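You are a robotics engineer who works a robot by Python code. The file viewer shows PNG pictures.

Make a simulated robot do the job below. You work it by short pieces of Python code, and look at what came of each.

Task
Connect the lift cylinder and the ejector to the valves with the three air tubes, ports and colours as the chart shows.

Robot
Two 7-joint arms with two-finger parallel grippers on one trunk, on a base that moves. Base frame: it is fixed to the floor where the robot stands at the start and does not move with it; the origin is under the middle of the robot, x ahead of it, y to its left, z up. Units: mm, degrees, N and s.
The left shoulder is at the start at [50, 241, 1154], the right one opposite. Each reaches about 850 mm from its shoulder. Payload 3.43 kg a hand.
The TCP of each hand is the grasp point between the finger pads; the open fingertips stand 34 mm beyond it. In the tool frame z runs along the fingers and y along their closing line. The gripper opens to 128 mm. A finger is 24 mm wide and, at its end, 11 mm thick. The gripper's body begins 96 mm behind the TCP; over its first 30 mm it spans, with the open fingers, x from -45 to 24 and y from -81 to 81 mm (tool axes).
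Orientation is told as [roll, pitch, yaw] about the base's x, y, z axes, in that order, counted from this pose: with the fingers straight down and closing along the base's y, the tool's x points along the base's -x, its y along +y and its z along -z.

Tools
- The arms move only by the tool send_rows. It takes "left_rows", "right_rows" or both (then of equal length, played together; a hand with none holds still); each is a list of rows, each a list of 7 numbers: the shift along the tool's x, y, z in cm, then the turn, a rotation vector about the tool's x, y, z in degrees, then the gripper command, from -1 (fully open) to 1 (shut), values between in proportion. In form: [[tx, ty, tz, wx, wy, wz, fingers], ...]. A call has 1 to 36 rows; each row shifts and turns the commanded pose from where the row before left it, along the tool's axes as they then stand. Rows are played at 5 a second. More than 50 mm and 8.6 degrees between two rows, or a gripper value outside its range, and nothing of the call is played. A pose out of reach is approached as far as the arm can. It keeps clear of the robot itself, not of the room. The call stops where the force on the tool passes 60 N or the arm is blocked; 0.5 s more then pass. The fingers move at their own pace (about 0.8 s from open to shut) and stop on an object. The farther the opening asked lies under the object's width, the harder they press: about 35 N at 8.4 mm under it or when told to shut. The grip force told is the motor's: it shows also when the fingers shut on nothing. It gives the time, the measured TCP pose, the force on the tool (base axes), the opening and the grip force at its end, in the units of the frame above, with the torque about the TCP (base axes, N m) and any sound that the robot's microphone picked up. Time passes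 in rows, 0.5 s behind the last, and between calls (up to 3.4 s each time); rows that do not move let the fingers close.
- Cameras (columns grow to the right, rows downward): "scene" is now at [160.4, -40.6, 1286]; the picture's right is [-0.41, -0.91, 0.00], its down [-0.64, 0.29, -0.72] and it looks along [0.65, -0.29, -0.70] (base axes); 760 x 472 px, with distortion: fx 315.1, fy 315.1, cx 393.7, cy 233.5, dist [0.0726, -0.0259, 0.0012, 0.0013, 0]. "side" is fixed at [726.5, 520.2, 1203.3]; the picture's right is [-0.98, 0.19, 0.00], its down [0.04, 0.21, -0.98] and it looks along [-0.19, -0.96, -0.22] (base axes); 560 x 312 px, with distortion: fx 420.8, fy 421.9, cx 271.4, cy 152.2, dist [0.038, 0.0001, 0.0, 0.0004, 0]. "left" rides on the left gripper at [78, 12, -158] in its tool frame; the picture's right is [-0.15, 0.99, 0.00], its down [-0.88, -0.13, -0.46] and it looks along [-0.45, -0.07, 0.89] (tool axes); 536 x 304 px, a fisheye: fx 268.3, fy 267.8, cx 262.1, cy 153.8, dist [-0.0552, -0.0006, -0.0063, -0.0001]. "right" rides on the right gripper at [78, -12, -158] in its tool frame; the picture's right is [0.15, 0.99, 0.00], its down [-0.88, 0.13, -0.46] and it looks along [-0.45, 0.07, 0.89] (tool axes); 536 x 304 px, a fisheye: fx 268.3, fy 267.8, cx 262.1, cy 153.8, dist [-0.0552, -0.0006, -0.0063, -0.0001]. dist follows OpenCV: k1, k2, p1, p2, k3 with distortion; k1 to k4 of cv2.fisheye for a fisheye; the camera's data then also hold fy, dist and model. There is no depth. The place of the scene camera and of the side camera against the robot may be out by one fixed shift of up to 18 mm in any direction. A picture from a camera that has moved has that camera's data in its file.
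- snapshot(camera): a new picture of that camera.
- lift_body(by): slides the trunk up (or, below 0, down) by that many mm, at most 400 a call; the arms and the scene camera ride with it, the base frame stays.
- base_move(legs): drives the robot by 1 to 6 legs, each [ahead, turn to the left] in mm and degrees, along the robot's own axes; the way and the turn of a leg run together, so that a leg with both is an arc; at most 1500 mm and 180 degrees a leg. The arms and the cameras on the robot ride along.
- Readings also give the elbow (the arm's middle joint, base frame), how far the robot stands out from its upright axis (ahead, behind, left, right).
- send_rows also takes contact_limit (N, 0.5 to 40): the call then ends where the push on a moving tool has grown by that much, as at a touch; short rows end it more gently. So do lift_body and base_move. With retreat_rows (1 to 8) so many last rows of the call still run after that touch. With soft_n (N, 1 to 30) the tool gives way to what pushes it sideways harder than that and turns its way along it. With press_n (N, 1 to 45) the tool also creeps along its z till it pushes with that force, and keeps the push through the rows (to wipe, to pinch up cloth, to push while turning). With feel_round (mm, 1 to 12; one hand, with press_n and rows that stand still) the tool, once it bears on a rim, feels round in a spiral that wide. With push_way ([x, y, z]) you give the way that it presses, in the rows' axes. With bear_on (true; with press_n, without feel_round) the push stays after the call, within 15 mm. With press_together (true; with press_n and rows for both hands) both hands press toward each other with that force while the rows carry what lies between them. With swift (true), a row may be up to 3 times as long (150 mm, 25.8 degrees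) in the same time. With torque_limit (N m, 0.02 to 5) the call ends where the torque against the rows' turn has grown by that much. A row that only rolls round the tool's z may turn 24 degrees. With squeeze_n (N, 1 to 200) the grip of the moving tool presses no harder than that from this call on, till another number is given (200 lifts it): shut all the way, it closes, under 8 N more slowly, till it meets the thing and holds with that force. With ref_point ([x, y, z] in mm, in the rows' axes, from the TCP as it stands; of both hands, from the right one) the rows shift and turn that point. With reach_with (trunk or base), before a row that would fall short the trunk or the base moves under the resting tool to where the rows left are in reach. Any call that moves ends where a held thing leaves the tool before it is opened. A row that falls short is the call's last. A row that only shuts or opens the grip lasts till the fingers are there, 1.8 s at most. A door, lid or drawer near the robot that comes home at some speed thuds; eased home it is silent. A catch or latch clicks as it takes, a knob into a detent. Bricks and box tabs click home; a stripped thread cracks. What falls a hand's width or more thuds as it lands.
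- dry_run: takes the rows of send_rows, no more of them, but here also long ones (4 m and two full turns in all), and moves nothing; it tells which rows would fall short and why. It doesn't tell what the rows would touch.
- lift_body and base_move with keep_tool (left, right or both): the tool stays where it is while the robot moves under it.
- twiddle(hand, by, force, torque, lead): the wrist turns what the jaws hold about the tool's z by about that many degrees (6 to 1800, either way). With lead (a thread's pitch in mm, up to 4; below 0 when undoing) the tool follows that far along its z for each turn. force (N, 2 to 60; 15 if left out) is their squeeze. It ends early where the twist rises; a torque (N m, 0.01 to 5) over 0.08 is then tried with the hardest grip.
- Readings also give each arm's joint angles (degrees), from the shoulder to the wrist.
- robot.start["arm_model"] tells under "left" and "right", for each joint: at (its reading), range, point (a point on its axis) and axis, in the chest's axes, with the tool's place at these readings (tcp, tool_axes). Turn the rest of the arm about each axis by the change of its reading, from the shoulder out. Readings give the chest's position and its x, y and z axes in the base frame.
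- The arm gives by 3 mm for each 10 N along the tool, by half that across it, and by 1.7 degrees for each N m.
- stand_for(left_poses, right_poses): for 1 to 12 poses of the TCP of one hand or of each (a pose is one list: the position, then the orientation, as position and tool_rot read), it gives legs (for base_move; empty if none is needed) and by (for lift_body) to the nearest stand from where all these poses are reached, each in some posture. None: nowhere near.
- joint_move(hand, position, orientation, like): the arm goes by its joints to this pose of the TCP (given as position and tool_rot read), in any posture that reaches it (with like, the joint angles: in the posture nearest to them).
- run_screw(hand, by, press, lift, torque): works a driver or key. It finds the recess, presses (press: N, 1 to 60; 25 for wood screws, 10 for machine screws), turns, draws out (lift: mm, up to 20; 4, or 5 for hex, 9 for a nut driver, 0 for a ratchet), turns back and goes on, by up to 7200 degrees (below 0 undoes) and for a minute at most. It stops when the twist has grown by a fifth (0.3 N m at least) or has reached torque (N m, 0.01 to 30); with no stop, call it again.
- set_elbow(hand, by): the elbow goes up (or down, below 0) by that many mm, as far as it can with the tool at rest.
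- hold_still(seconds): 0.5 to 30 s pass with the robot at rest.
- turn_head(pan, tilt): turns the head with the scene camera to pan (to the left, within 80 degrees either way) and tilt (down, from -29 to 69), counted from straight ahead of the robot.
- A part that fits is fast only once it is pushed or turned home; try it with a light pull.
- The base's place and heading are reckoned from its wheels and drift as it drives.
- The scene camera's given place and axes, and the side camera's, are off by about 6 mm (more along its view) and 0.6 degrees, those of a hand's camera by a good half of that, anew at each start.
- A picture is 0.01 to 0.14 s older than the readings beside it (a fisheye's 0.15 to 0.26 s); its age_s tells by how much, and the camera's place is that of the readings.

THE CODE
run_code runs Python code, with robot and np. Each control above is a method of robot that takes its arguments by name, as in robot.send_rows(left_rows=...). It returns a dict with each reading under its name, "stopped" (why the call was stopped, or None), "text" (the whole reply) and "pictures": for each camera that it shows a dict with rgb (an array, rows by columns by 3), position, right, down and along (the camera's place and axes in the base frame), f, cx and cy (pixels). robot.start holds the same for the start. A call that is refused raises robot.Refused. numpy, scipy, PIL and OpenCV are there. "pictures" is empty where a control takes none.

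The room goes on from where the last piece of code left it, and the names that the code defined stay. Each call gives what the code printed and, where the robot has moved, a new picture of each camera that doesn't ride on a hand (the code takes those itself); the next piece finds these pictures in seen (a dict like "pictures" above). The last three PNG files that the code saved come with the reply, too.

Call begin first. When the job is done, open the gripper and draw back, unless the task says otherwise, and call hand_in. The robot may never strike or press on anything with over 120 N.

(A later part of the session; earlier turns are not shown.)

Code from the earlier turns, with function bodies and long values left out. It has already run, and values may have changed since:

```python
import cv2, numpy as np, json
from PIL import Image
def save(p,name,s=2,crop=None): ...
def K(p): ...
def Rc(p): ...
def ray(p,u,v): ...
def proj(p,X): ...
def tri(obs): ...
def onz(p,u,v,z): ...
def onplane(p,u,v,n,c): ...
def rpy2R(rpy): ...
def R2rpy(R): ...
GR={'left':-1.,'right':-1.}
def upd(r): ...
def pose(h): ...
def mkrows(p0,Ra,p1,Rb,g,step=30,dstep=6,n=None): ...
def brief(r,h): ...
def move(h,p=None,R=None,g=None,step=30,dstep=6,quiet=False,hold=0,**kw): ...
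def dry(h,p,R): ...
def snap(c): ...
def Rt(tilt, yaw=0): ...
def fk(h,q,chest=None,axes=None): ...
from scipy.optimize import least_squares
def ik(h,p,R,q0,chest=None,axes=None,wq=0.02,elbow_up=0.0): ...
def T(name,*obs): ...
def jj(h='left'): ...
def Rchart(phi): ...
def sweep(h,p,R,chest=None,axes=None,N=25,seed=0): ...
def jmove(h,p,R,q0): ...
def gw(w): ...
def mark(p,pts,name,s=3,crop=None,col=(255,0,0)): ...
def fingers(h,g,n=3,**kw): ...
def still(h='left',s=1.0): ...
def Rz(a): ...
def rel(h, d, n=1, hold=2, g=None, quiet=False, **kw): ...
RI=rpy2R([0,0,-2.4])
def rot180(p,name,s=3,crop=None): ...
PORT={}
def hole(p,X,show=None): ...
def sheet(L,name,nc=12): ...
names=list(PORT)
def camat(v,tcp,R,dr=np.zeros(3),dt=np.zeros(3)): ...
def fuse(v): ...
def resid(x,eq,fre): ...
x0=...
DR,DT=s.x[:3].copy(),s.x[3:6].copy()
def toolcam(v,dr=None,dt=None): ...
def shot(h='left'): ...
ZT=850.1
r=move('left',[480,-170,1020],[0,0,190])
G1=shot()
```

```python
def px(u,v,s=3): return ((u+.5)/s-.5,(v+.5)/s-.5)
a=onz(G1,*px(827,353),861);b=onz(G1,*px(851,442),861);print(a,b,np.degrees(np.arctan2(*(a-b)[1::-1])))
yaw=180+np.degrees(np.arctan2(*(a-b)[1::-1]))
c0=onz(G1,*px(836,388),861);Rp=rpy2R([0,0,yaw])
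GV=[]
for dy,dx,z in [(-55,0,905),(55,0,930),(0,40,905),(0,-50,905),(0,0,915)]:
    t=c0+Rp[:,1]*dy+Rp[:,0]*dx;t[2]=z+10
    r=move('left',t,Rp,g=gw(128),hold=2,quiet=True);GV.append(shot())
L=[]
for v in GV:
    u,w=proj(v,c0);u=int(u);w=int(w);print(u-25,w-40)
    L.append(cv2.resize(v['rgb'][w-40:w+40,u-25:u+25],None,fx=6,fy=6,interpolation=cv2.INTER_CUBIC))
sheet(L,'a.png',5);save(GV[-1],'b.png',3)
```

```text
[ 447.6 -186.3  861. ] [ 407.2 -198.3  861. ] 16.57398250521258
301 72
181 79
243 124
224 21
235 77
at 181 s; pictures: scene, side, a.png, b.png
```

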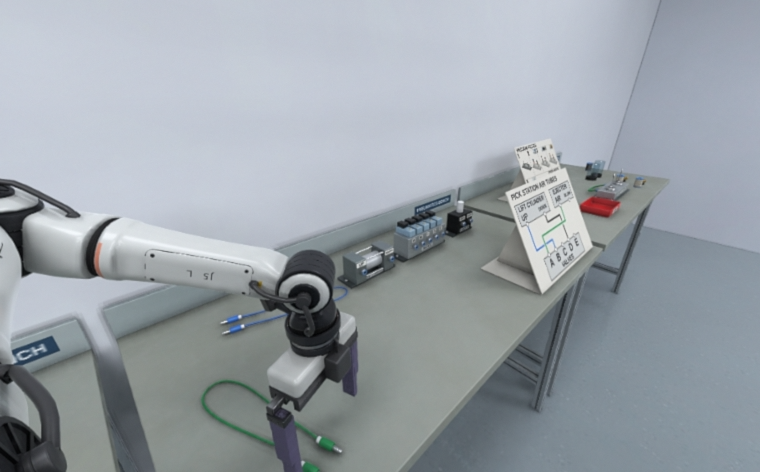

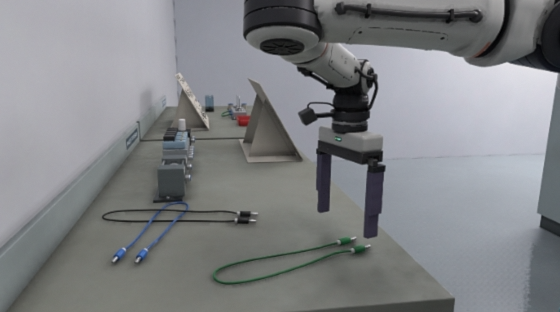

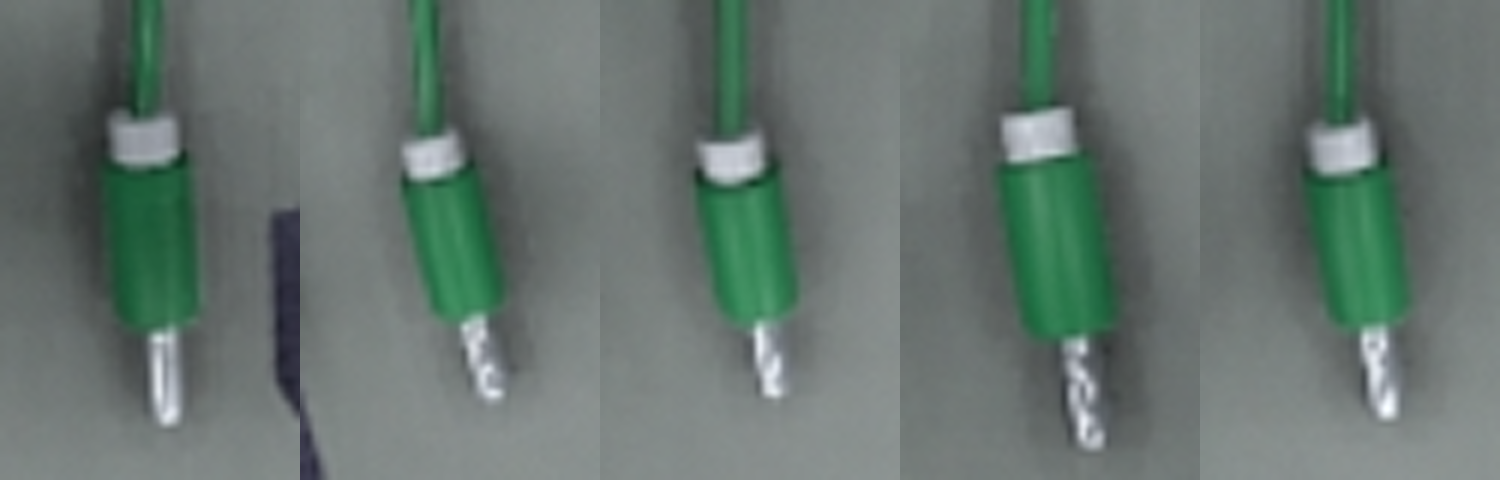

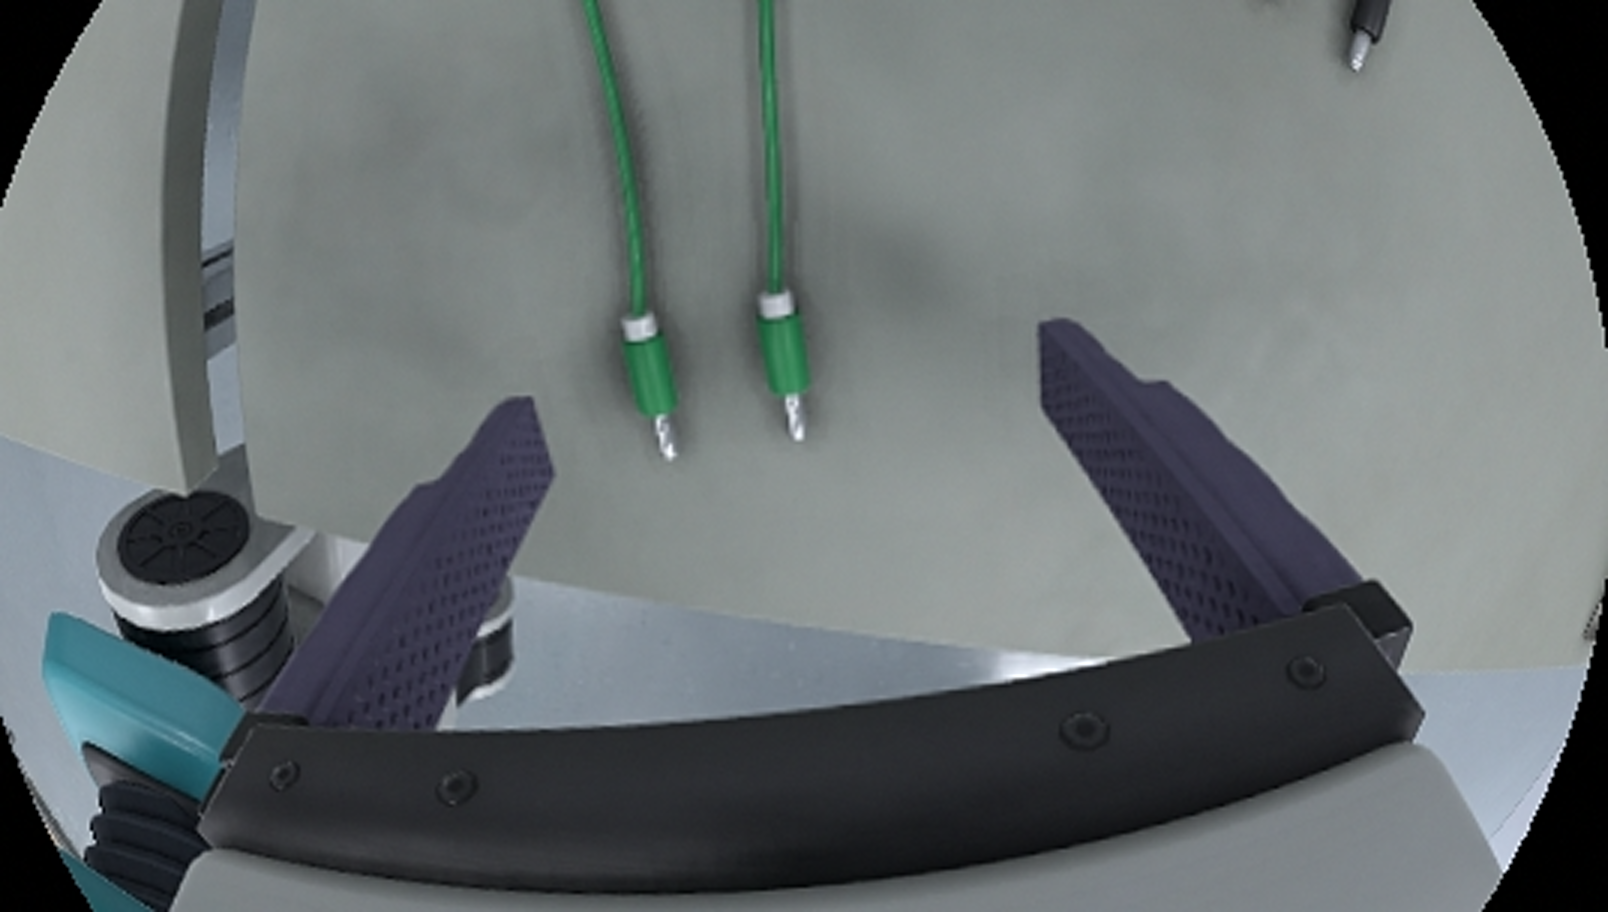

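```python
offs=[(301,72),(181,79),(243,124),(224,21),(235,77)]
def T6(name,pts):
    X,e=tri([(v,(u+.5)/6-.5+o[0],(w+.5)/6-.5+o[1]) for v,o,(u,w) in zip(GV,offs,pts)]);print(name,X,e);return X
col=T6('collar',[(144,138),(134,155),(131,158),(138,134),(142,145)])
tip=T6('tip',[(166,428),(191,403),(173,401),(190,450),(186,421)])
slc=T6('sleeve',[(152,243),(154,243),(147,244),(156,246),(158,243)])
print(np.linalg.norm(col-slc),np.linalg.norm(tip-slc))
def score(im,colr):
    im=im.astype(float);R_,G_,B_=im[...,0],im[...,1],im[...,2]
    if colr=='green': return (G_-R_)/45
    if colr=='blue': return (B_-R_)/55
def sleeve_pts(v,c,colr,s=6,W=32):
    u,w=proj(v,c);u0,w0=max(0,int(u)-W),max(0,int(w)-W)
    im=cv2.resize(v['rgb'][w0:w0+2*W,u0:u0+2*W],None,fx=s,fy=s,interpolation=cv2.INTER_CUBIC)
    if colr=='black':
        g=im.astype(float).mean(2);bg=np.percentile(g,60);m=(g<0.62*bg)
    else:
        sc=score(im,colr);m=sc>0.8
    m=cv2.morphologyEx(m.astype(np.uint8),cv2.MORPH_CLOSE,np.ones((7,7),np.uint8))
    n,lab,st,ce=cv2.connectedComponentsWithStats(m)
    cc=np.array([(u-u0+.5)*s,(w-w0+.5)*s]);i=min([i for i in range(1,n) if st[i,4]>1500],key=lambda i:np.linalg.norm(ce[i]-cc))
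    h=cv2.convexHull(cv2.findNonZero((lab==i).astype(np.uint8)))[:,0].astype(float)
    return (h+.5)/s-.5+[u0,w0]
def axis(yaw,pitch=0): 
    y,p=np.radians(yaw),np.radians(pitch);return np.array([np.cos(y)*np.cos(p),np.sin(y)*np.cos(p),np.sin(p)])
def circ(c,a,r,n=40):
    e1=np.cross(a,[0.01,0.02,1]);e1/=np.linalg.norm(e1);e2=np.cross(a,e1);t=np.arange(n)*2*np.pi/n
    return c+r*(np.outer(np.cos(t),e1)+np.outer(np.sin(t),e2))
TH=np.radians(np.arange(0,360,10));ND=np.stack([np.cos(TH),np.sin(TH)],1)
def cylres(v,h,c,a,r,L):
    P=proj(v,np.vstack([circ(c+a*L/2,a,r),circ(c-a*L/2,a,r)]))
    return (P@ND.T).max(0)-(h@ND.T).max(0)
H=[sleeve_pts(v,slc,'green') for v in GV]
def f(x):
    E=x[7:].reshape(-1,3)
    return np.r_[np.concatenate([cylres(v,h,x[:3]+e,axis(x[3],x[4]),x[5],x[6]) for v,h,e in zip(GV,H,E)])/0.8,x[7:]/0.55]
s=least_squares(f,np.r_[slc,yaw,0,6.5,24,np.zeros(15)],loss='soft_l1');print(s.x[:7].round(2).tolist(),s.x[7:],np.abs(f(s.x)[:180]*.8).mean())
```

```text
collar [ 446.6 -185.9  860.2] [0.4 0.1 1.  0.6 0.5]
tip [ 405.2 -198.3  861.4] [0.2 0.5 0.7 0.7 0.4]
sleeve [ 432.  -190.2  859.6] [0.2 0.3 0.7 0.6 0.5]
15.221271145018694 27.98894185958971
[432.07, -190.35, 860.54, 196.78, -6.08, 5.91, 21.41] [ 0.1  0.1 -0.3  0.1  0.2 -0.  -0.3  0.5 -0.  -0.2 -0.5  0.4  0.2 -0.3 -0. ] 0.26884773149548385
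at 181 s; pictures: none, as the robot has not moved
```

```python
def resid2(x):
    return np.r_[resid(x,10,.01),(x[8:33:3].mean()-899.8)*5]
s=least_squares(resid2,x0,x_scale='jac');print(s.cost,s.x[:3].round(2).tolist(),s.x[3:6])
DR,DT=s.x[:3].copy(),s.x[3:6].copy()
for i,k in enumerate(names): PORT[k]=s.x[6+3*i:9+3*i].copy();print(k,PORT[k])
PORT0={k:v.copy() for k,v in PORT.items()}
ZP=ZT+6
def plugpose(v,c,yaw,colr,z=None,name=None):
    c=np.array(c,float);z=ZP if z is None else z;c[2]=z
    h=sleeve_pts(v,c,colr)
    c=onz(v,*h.mean(0),z)
    s=least_squares(lambda x:cylres(v,h,np.array([x[0],x[1],z]),axis(x[2]),x[3],x[4]),[c[0],c[1],yaw,6,22],loss='soft_l1',f_scale=0.5)
    c=np.array([s.x[0],s.x[1],z]);a=axis(s.x[2])
    print('plug',c,'yaw %.1f r %.1f L %.1f res %.2f'%(s.x[2],s.x[3],s.x[4],np.abs(s.fun).mean()),'in tool',v['R'].T@(c-v['tcp']))
    if name:
        u,w=proj(v,c);u=int(u);w=int(w)
        mark(v,[c,c+a*28,c-a*15],name,6,(max(0,u-70),max(0,w-55),u+70,w+55))
    return c,s.x[2]
def goto_rel(p,R,cur,step=10,hold=2,**kw):
    # move from the pose measured in picture cur to (p,R), as a shift of the commanded pose
    rows=mkrows(cur['tcp'],cur['R'],np.array(p,float),R,GR['left'],step,6)+[[0,0,0,0,0,0,float(GR['left'])]]*hold
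    r=upd(robot.send_rows(left_rows=rows,**kw));print('  ->',r['left_position'],r['left_tool_rot'],r['left_force'],r['stopped'] or '',[l for l in r['text'].split('\n') if 'out of reach' in l]);return r
def approach(c,yaw,colr,w=30):
    v=shot();c,yaw=plugpose(v,c,yaw,colr)
    GR['left']=gw(w)
    goto_rel(c-axis(yaw)*3+[0,0,48],rpy2R([0,0,yaw]),v,step=15,hold=4)
    v=shot();c,yaw2=plugpose(v,c,yaw,colr,name='a.png');yaw=(yaw+yaw2)/2
    return c,yaw,v
c,yaw,v=approach(slc,196.7,'green')
```

```text
42.17892407487195 [-0.09, -0.06, 0.26] [-1.4 -0.4  7.8]
A [ 705.9 -739.   899.9]
B [ 704.3 -774.8  899.8]
C [ 702.8 -810.7  899.8]
D [ 701.2 -846.6  899.8]
E [ 699.6 -882.5  899.9]
AIR [  693.6 -1016.2   899.8]
BLOW [  691.6 -1064.1   899.8]
DOWN [ 711.  -626.2  899.8]
UP [ 715.8 -516.4  899.8]
plug [ 432.1 -190.8  856.1] yaw 196.5 r 5.8 L 21.3 res 0.20 in tool [-0.1 -0.6 70.4]
  -> [436.9, -189.7, 902.6] [-0.5, 0.1, -163.8] [-0.3, 0.3, 0.5]  []
plug [ 431.7 -190.4  856.1] yaw 197.8 r 5.9 L 20.9 res 0.20 in tool [-4.7  1.  47.3]
at 182 s; pictures: scene, side, a.png
```

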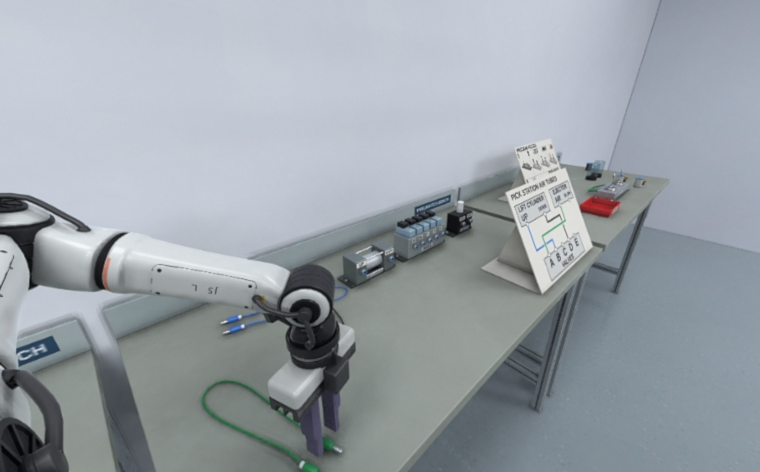

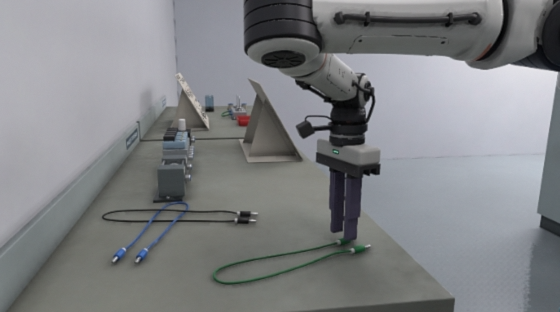

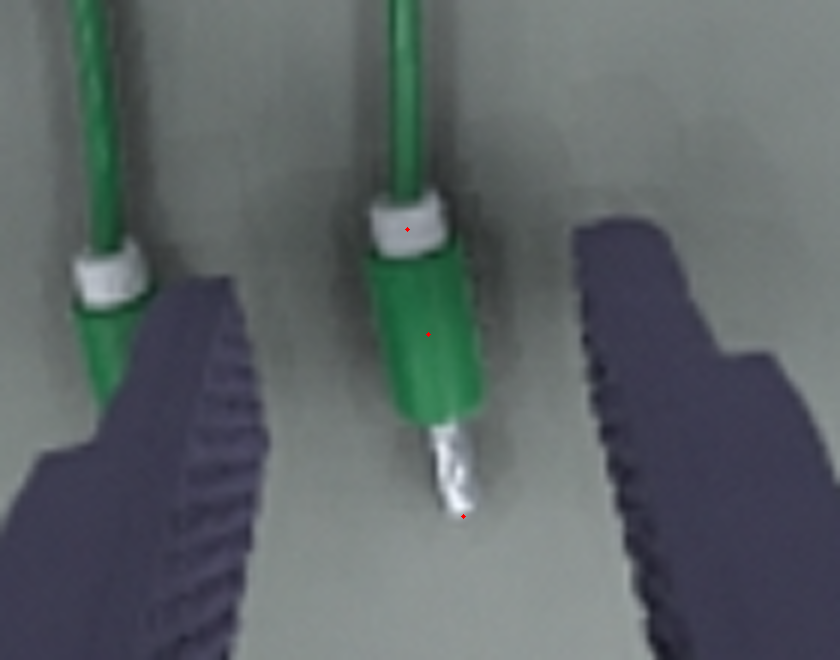

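```python
def grasp(c,yaw,v,back=3.0):
    t=c-axis(yaw)*back;t[2]=ZT+34+2.5
    r=goto_rel(t,rpy2R([0,0,yaw]),v,step=5,hold=2,contact_limit=5)
    for i in range(9):
        r=rel('left',[0,0,-0.7],hold=3,quiet=True);fz=r['left_mean force'][2]
        if fz>0.9: break
    print('touch',r['left_position'],r['left_mean force'])
    rel('left',[0,0,fz/3.3+0.8],hold=2)
    v0=shot()
    fingers('left',gw(18),2);fingers('left',1.0,4)
    v1=shot()
    return v0,v1
def zoom(vs,name,crop=(215,80,305,175),s=6,pts=None):
    L=[]
    for v in vs:
        mark(toolcam(v),pts or [],'t.png',s,crop);L.append(np.array(Image.open('t.png')))
    import os;os.remove('t.png')
    sheet(L,name,len(L))
v0,v1=grasp(c,yaw,v)
print(plugpose(v0,c,yaw,'green'))
r=rel('left',[0,0,30],n=3);v2=shot()
zoom([v0,v1,v2],'a.png',pts=[[-31,0,28.8],[12,0,28.8]])
```

```text
-> [434.2, -191.2, 886.4] [0.2, -0.3, -162.7] [0.1, 0.7, -0.3]  []
touch [433.9, -189.5, 884.0] [0.02, -0.18, 2.71]
   [434.6, -190.1, 885.2] [0.2, -0.2, -162.7] F [0.1, 0.0, -0.5] T [0.02, 0.01, 0.03] w 30.0  []
left t 188.9 pos [434.6, -190.1, 885.3] rot [0.2, -0.2, -162.7] F [0.8, 1.1, 0.5] T [0.0, 0.01, 0.01] w 18.1 gf 0.0 stop None
    left joints allow a turn about the tool's z of: [320.0, -20.0]
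left t 190.3 pos [434.6, -190.1, 885.2] rot [0.2, -0.2, -162.7] F [0.4, -0.2, 0.1] T [0.02, -0.02, 0.0] w 11.6 gf 35.2 stop None
    left joints allow a turn about the tool's z of: [320.0, -20.0]
plug [ 431.9 -190.9  856.1] yaw 197.4 r 5.6 L 20.5 res 0.21 in tool [-2.4  0.2 29.8]
(array([ 431.9, -190.9,  856.1]), np.float64(197.41373652107853))
   [434.5, -188.1, 916.9] [0.2, -0.2, -162.7] F [0.0, -1.1, 0.2] T [-0.03, 0.01, -0.01] w 11.6  []
at 191 s; pictures: scene, side, a.png
```

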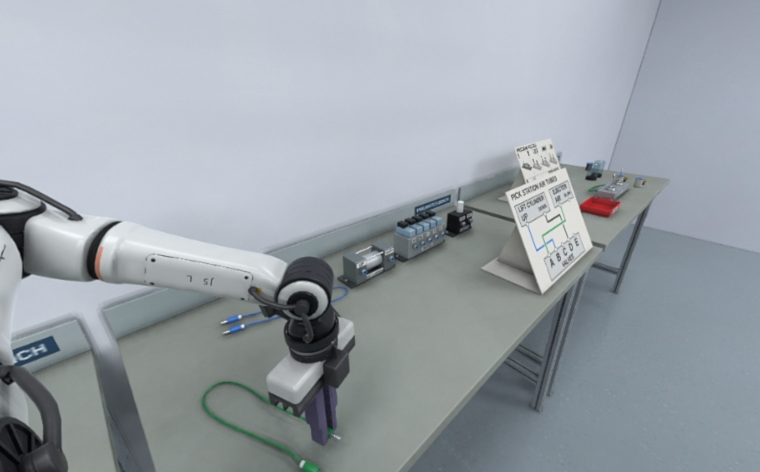

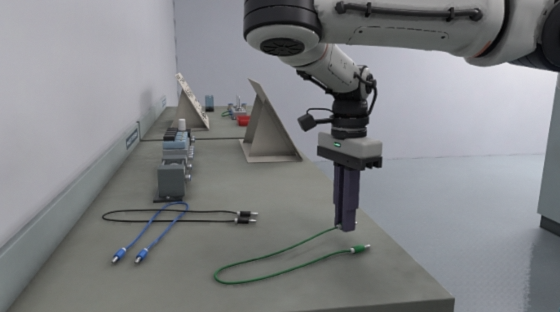

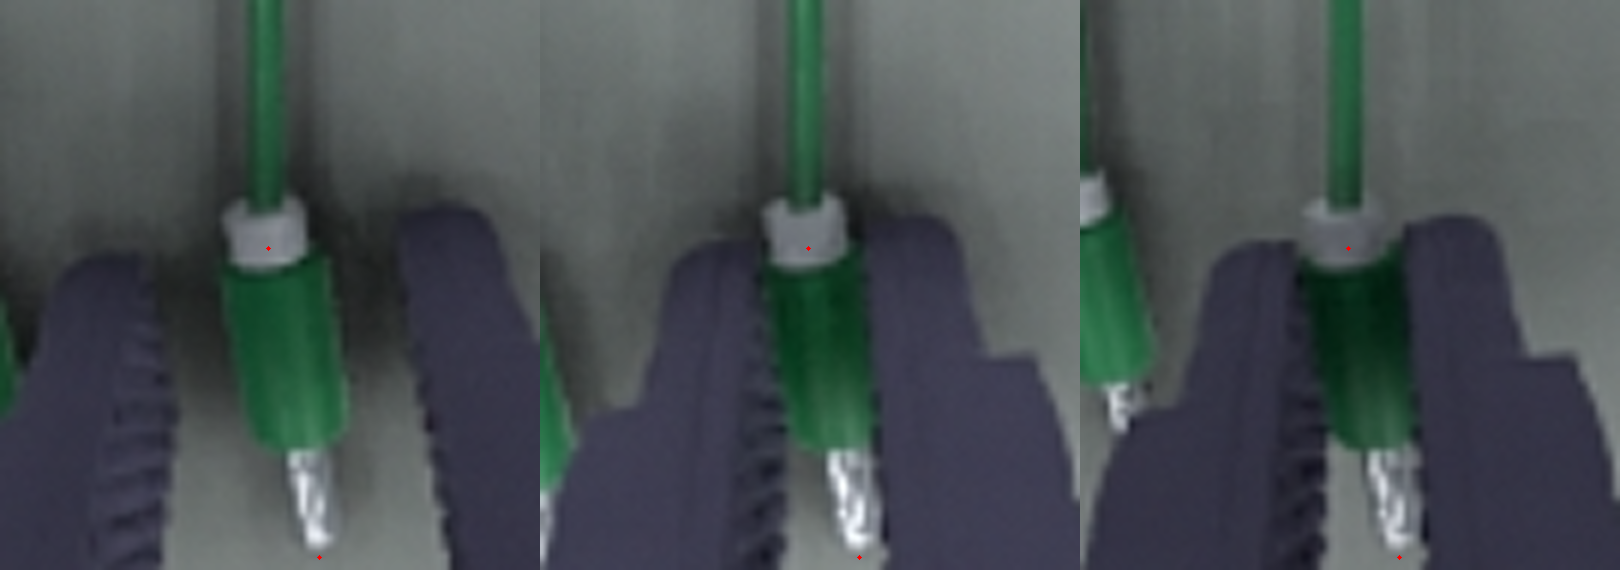

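```python
GREF=v2
r=move('left',[450,-200,990],[0,0,180],step=20,quiet=True)
r=move('left',[490,-240,1000],[0,0,90],step=20,quiet=True)
save(snap('side'),'b.png',3)
r=move('left',[520,-290,990],[0,0,-2.6],step=20);jj()
save(snap('left'),'a.png',3)
```

```text
left t 199.8 pos [518.8, -289.4, 988.9] rot [-0.1, -0.3, -3.0] F [0.2, -0.8, -0.6] T [0.0, 0.0, -0.03] w 11.6 gf 34.7 stop None
    left joints allow a turn about the tool's z of: [90.0, -250.0]
   q [29.8, 74.8, -19.4, 100.6, -101.5, 103.2, -74.1] elbow [598.2, -4.2, 1159.5] chest [63.1, 134.9, 1226.9] base [61.1, 129.9, -93.2]
at 200 s; pictures: scene, side, b.png, a.png
```

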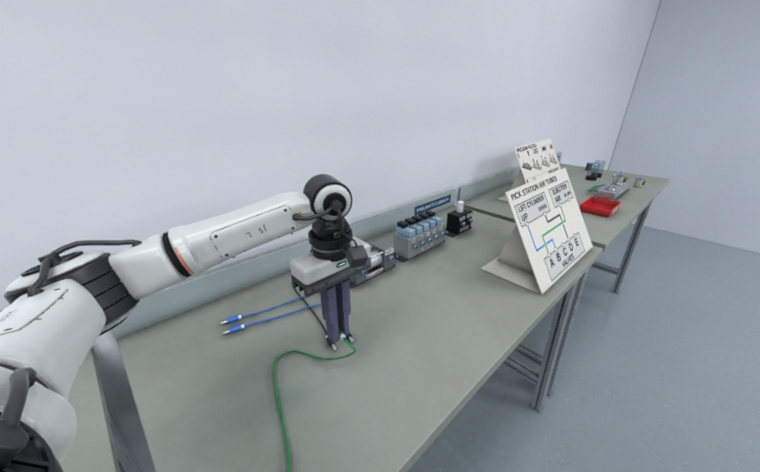

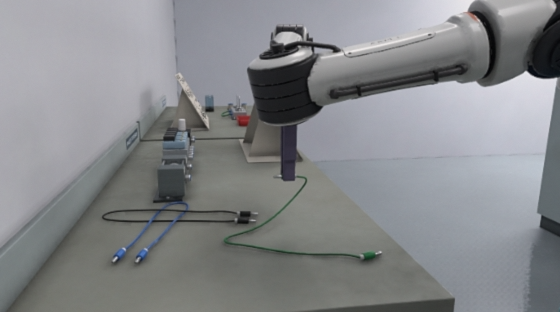

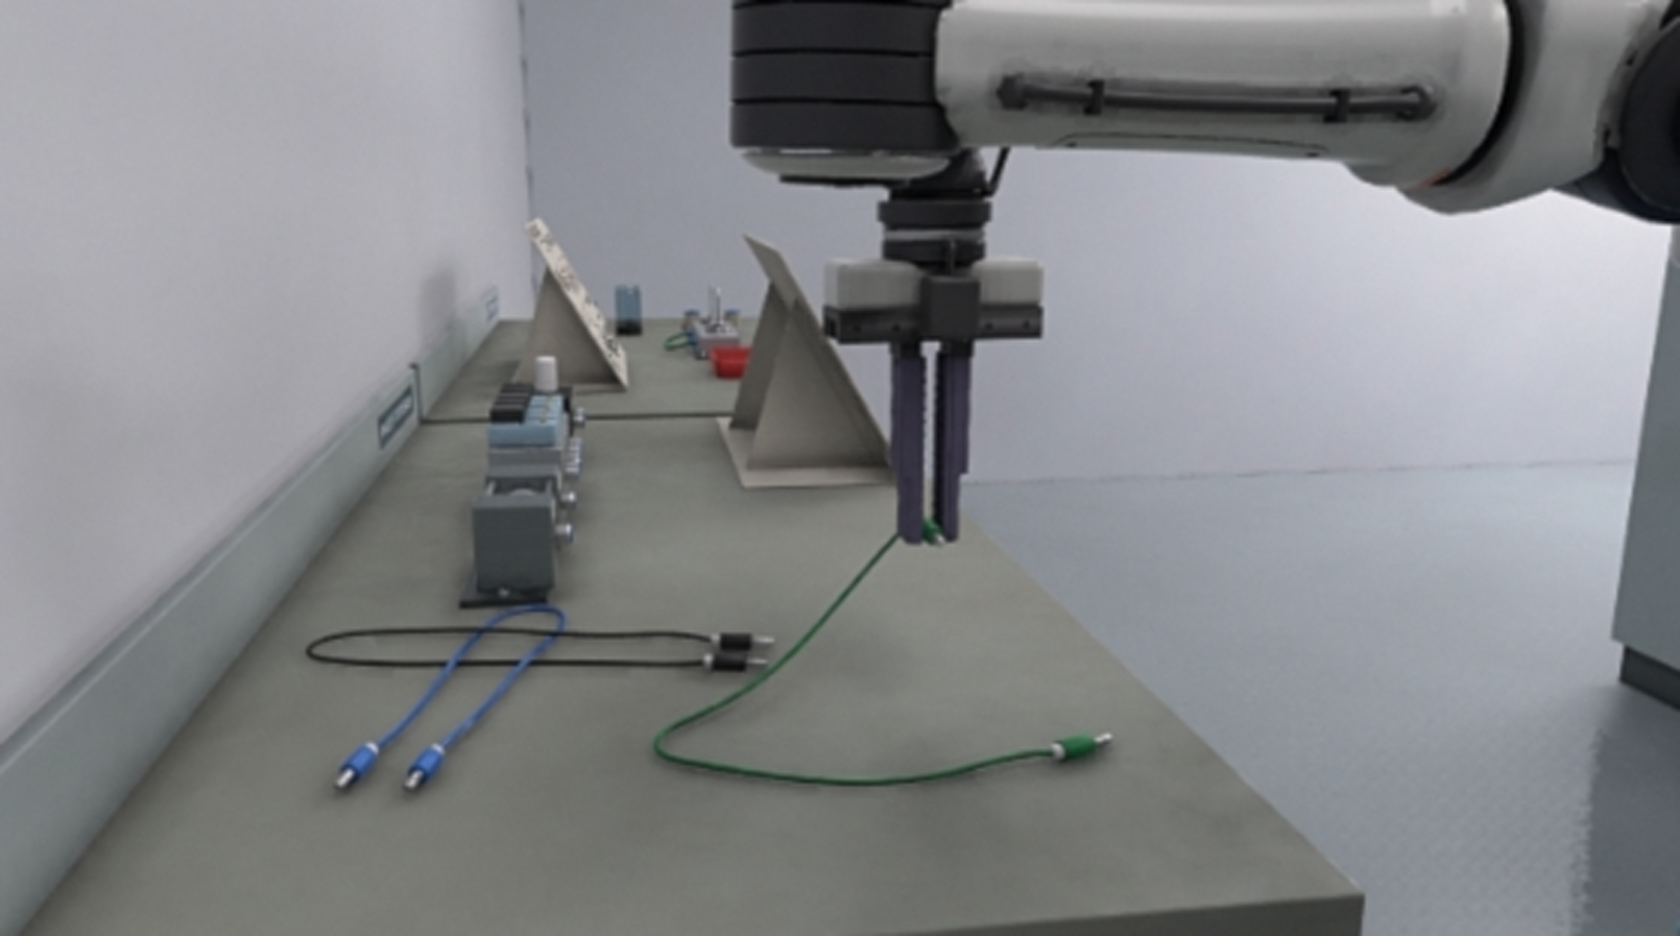

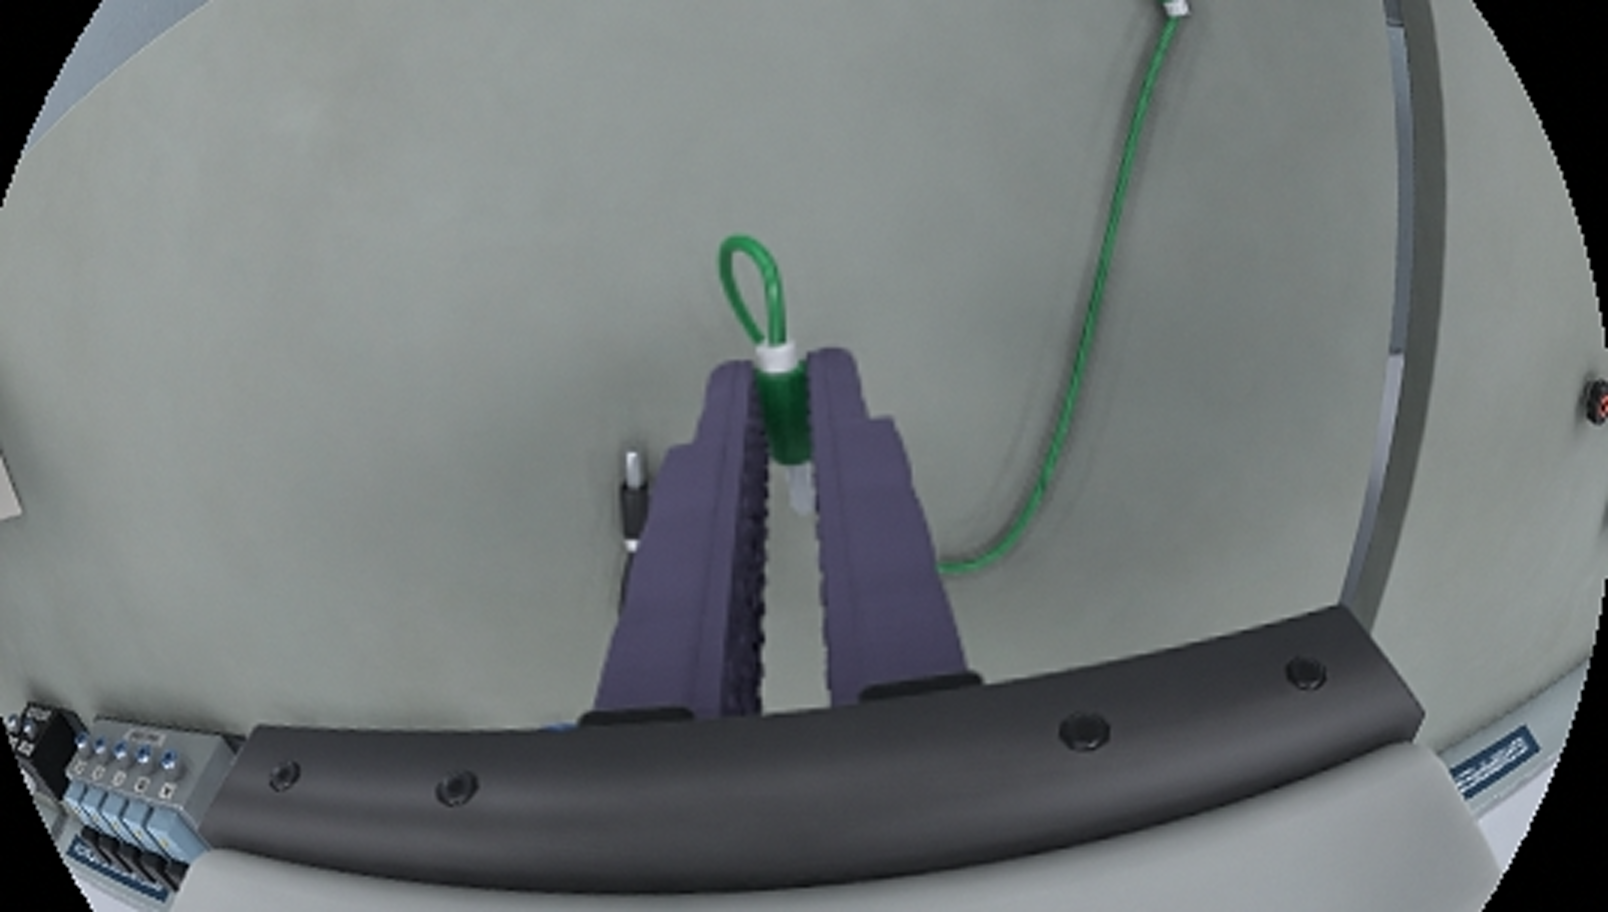

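```python
r=move('left',[520,-230,990],[0,0,-2.6],step=20,quiet=True)
r=upd(robot.set_elbow(hand='left',by=170));jj()
r=upd(robot.base_move(legs=[[400,0]]));brief(r,'left');jj()
p,R=pose('left')
r=move('left',[625,p[1],975],[0,0,-2.6],step=20);jj()
save(snap('side'),'b.png',3)
```

```text
q [-20.1, 146.4, -27.8, 112.6, -30.3, 36.3, -103.3] elbow [474.1, -42.9, 1459.6] chest [64.4, 135.1, 1226.7] base [61.1, 129.9, -93.2]
left t 206.0 pos [491.2, -628.1, 991.1] rot [-0.1, 0.0, -3.0] F [-0.1, -0.3, -1.3] T [0.01, -0.01, 0.01] w 11.6 gf 34.7 stop None
   q [-20.0, 146.3, -27.7, 112.7, -30.4, 36.3, -103.2] elbow [446.9, -438.8, 1454.4] chest [38.7, -257.5, 1226.7] base [36.8, -257.9, -94.0]
left t 207.8 pos [625.1, -628.0, 975.5] rot [0.2, -0.1, -2.4] F [-0.8, 0.9, 0.1] T [-0.02, -0.05, -0.02] w 11.6 gf 35.6 stop None
    left joints allow a turn about the tool's z of: [70.0, -320.0]
   q [-15.0, 125.0, -31.1, 89.0, -44.1, 51.7, -111.7] elbow [531.0, -400.0, 1385.5] chest [38.6, -257.6, 1227.0] base [36.8, -258.2, -94.0]
at 208 s; pictures: scene, side, b.png
```

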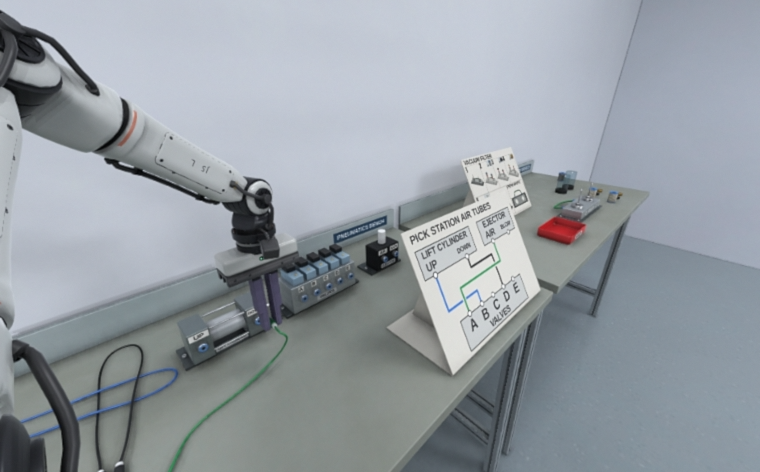

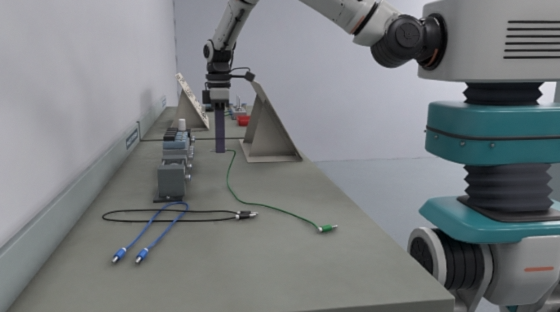

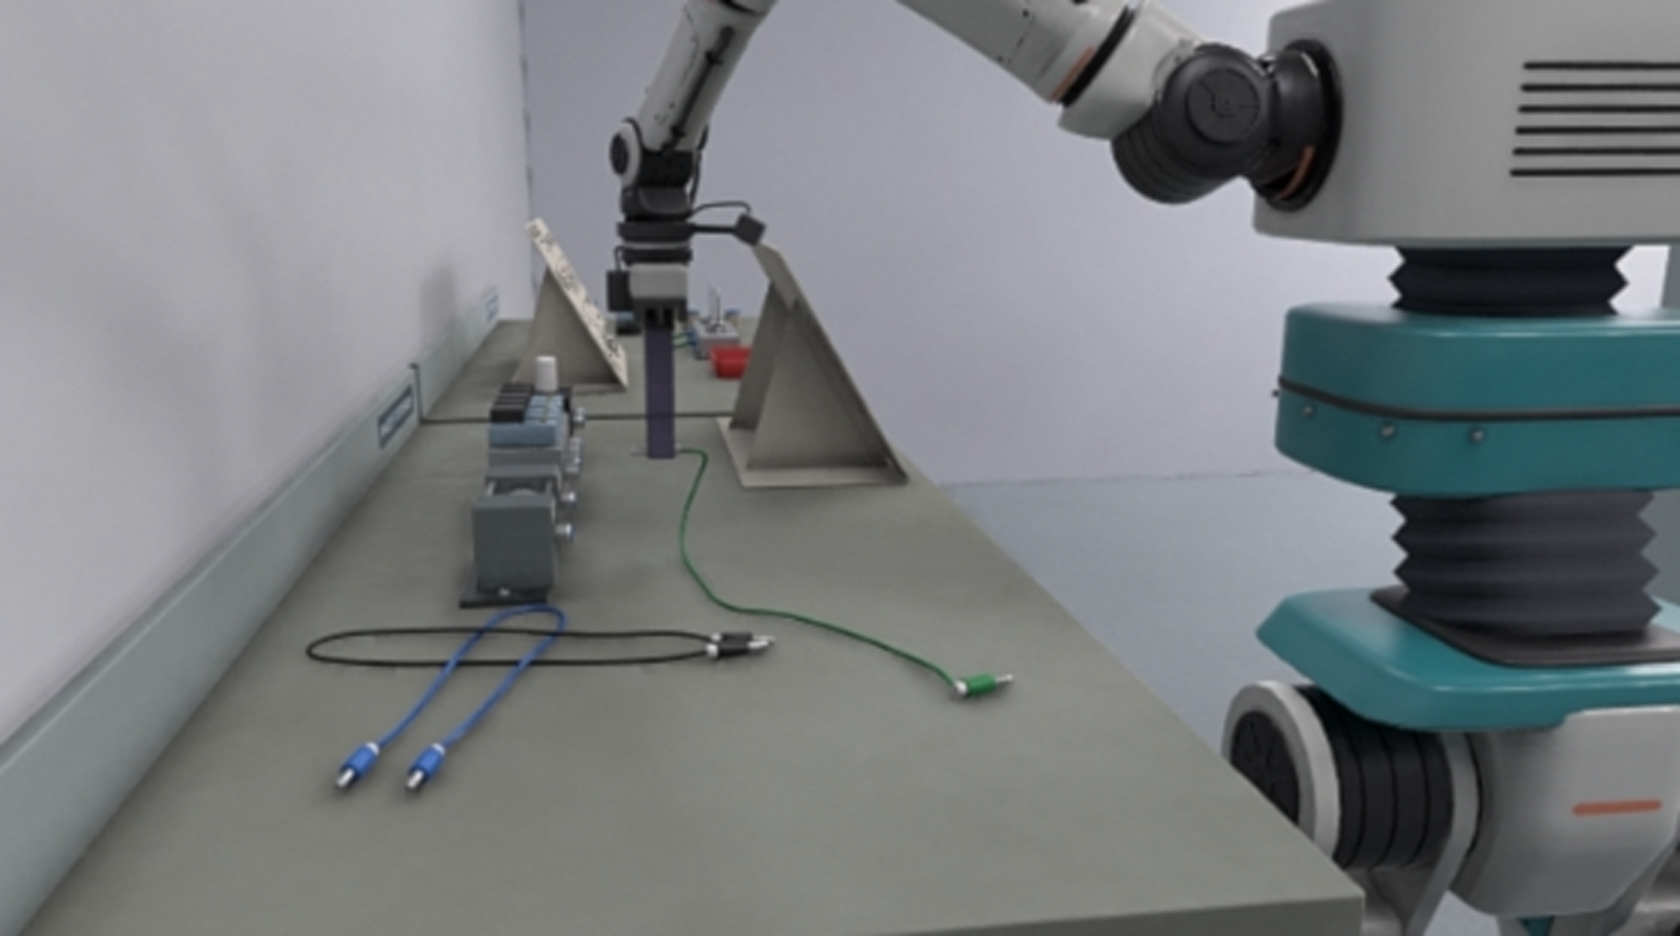

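```python
r=upd(robot.base_move(legs=[[390,1.2]]));brief(r,'left');jj()
P=PORT['AIR']
r=move('left',[P[0]-55,P[1],935],[0,0,-2.6],step=15,hold=2);jj()
v=shot();mark(v,list(PORT.values()),'a.png',3)
save(snap('side'),'b.png',3)
```

```text
left t 210.3 pos [611.6, -991.9, 974.2] rot [0.1, -0.1, -1.1] F [-0.7, 0.5, 0.0] T [-0.05, 0.02, 0.01] w 11.6 gf 34.9 stop None
   q [-15.1, 125.0, -31.0, 89.1, -44.2, 51.7, -111.6] elbow [512.9, -771.5, 1386.6] chest [16.3, -634.6, 1226.5] base [18.7, -637.6, -92.6]
left t 211.6 pos [638.4, -1014.9, 935.2] rot [0.2, -0.1, -2.4] F [-0.8, -0.3, -0.1] T [0.01, -0.02, 0.01] w 11.6 gf 34.4 stop None
    left joints allow a turn about the tool's z of: [60.0, -330.0]
   q [-28.8, 117.8, -18.9, 77.1, -46.3, 53.5, -115.3] elbow [526.1, -792.9, 1338.9] chest [16.8, -636.7, 1226.5] base [19.2, -634.5, -92.3]
at 212 s; pictures: scene, side, a.png, b.png
```

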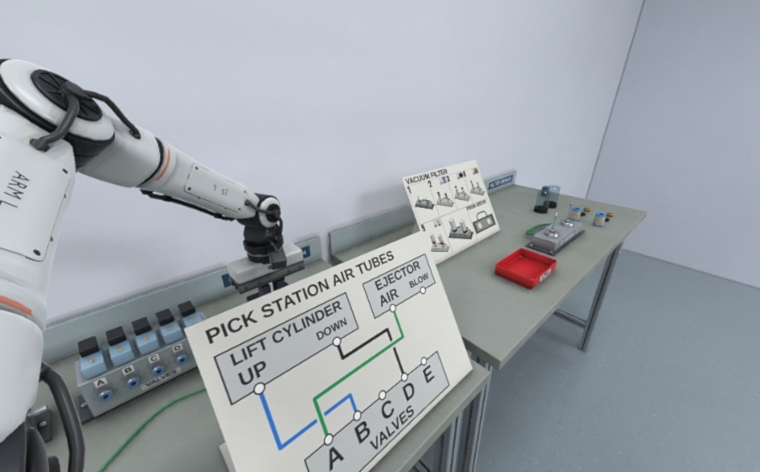

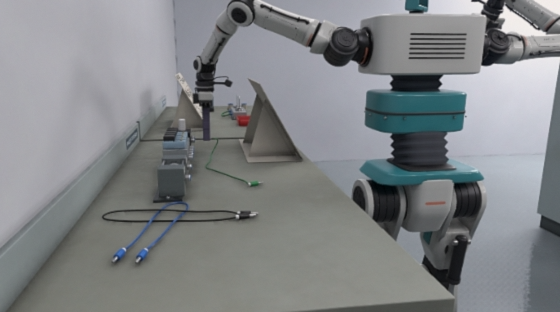

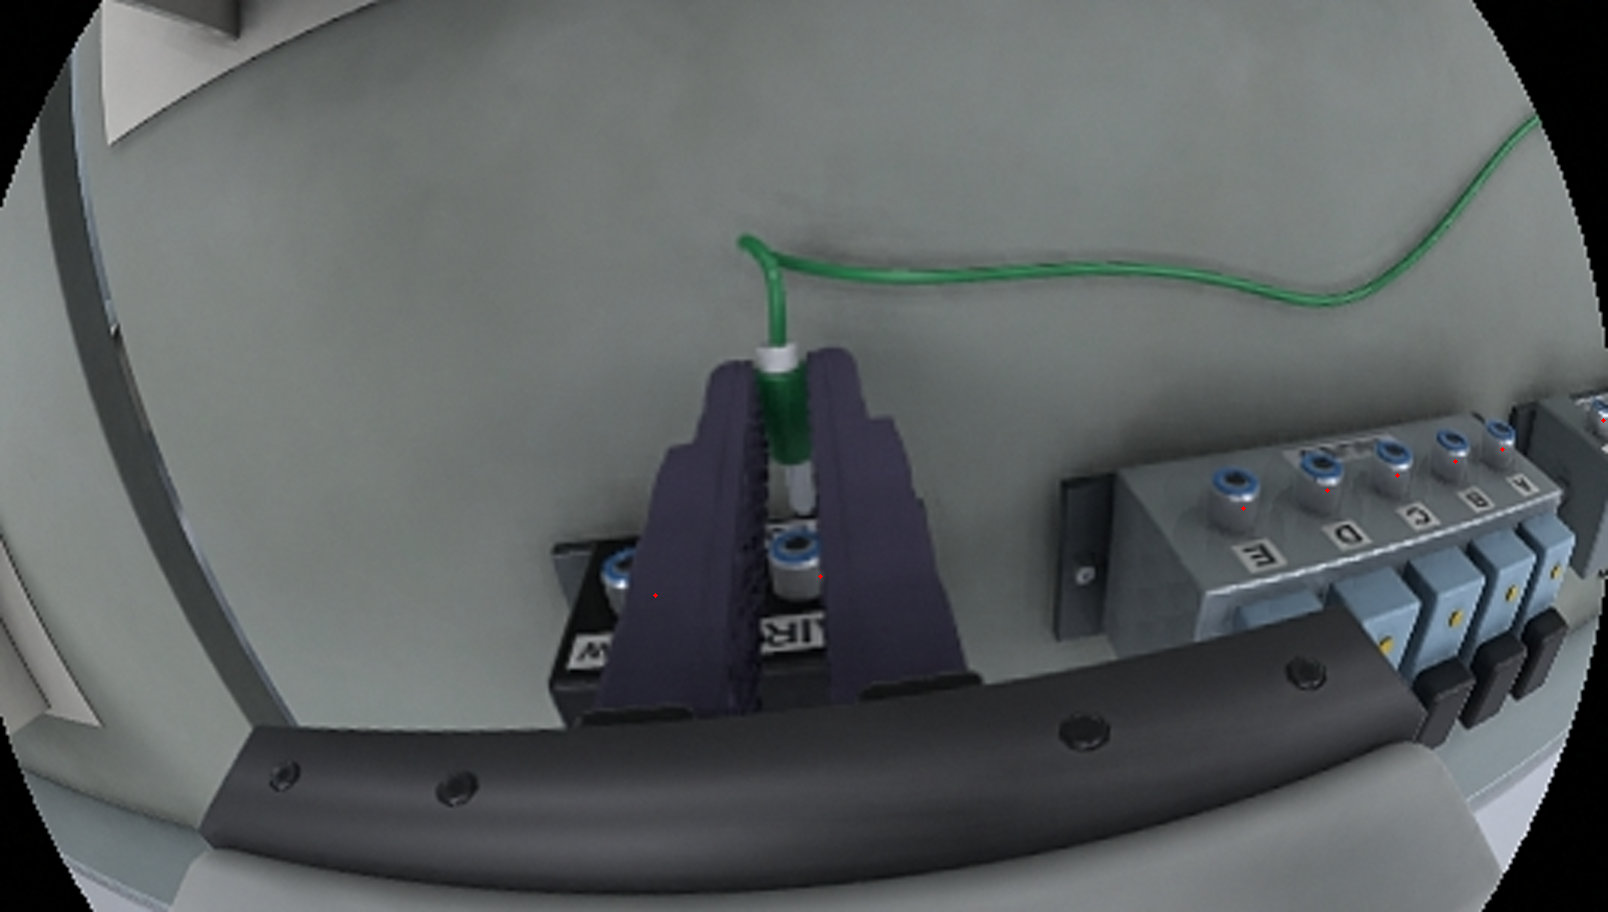

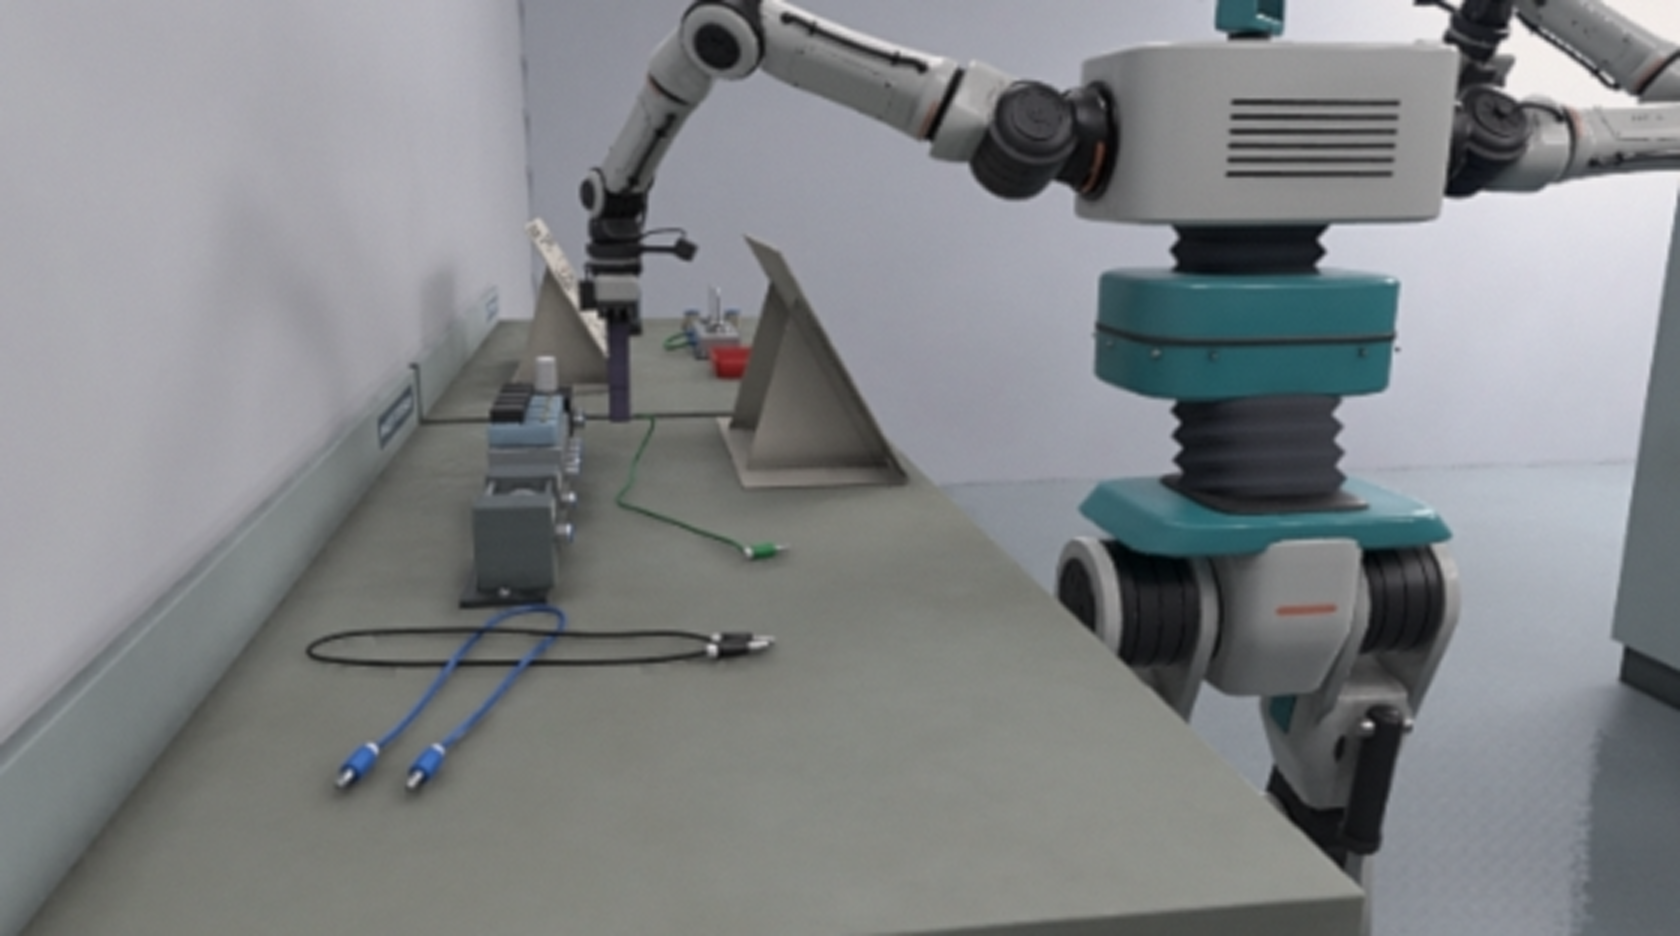

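```python
YAW0=-2.55
def xf(x):
    c=PORT0['C'];return {k:Rz(x[2])@(P-c)+c+[x[0],x[1],0] for k,P in PORT0.items()}
XF=np.zeros(3)
def reloc(vs,seed=None,skip=(),name=None):
    global XF,PORT,YAWP
    if seed:
        k,u,w=seed;d=onz(vs[0],*px(u,w),899.8)-PORT[k];XF=XF+[d[0],d[1],0];PORT=xf(XF)
    for it in range(2):
        ob=[];sh=[]
        for v in vs:
            for k,X in PORT.items():
                if k in skip or np.linalg.norm(X[:2]-v['position'][:2])>330: continue
                uv=hole(v,X,sh)
                if uv is not None: ob.append((v,k,uv))
        X0=XF.copy()
        s=least_squares(lambda x:np.r_[np.concatenate([proj(v,xf(x)[k])-uv for v,k,uv in ob])/0.3,(x[2]-X0[2])/2],XF,loss='soft_l1')
        XF=s.x;PORT=xf(XF)
    YAWP=YAW0+XF[2]
    print('reloc',XF.round(2).tolist(),'yaw %.2f'%YAWP,[(k,(proj(v,PORT[k])-uv).round(1).tolist()) for v,k,uv in ob])
    if name: sheet(sh,name)
reloc([v],('E',1236,481),skip=('AIR','BLOW'),name='b.png')
print(PORT['AIR'],onz(v,*px(795,543),899.8))
mark(v,list(PORT.values()),'a.png',3)
zoom([GREF,v],'c.png',crop=(225,105,305,200),s=9,pts=[[-30,0,28.8]])
```

```text
reloc [-10.84, -4.32, -0.47] yaw -3.02 [('A', [-0.0, -0.0]), ('B', [-0.1, -0.0]), ('C', [-0.0, 0.0]), ('D', [0.0, 0.1]), ('E', [0.1, -0.1])]
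[  681.1 -1020.4   899.8] [  681.4 -1020.9   899.8]
at 212 s; pictures: b.png, a.png, c.png
```

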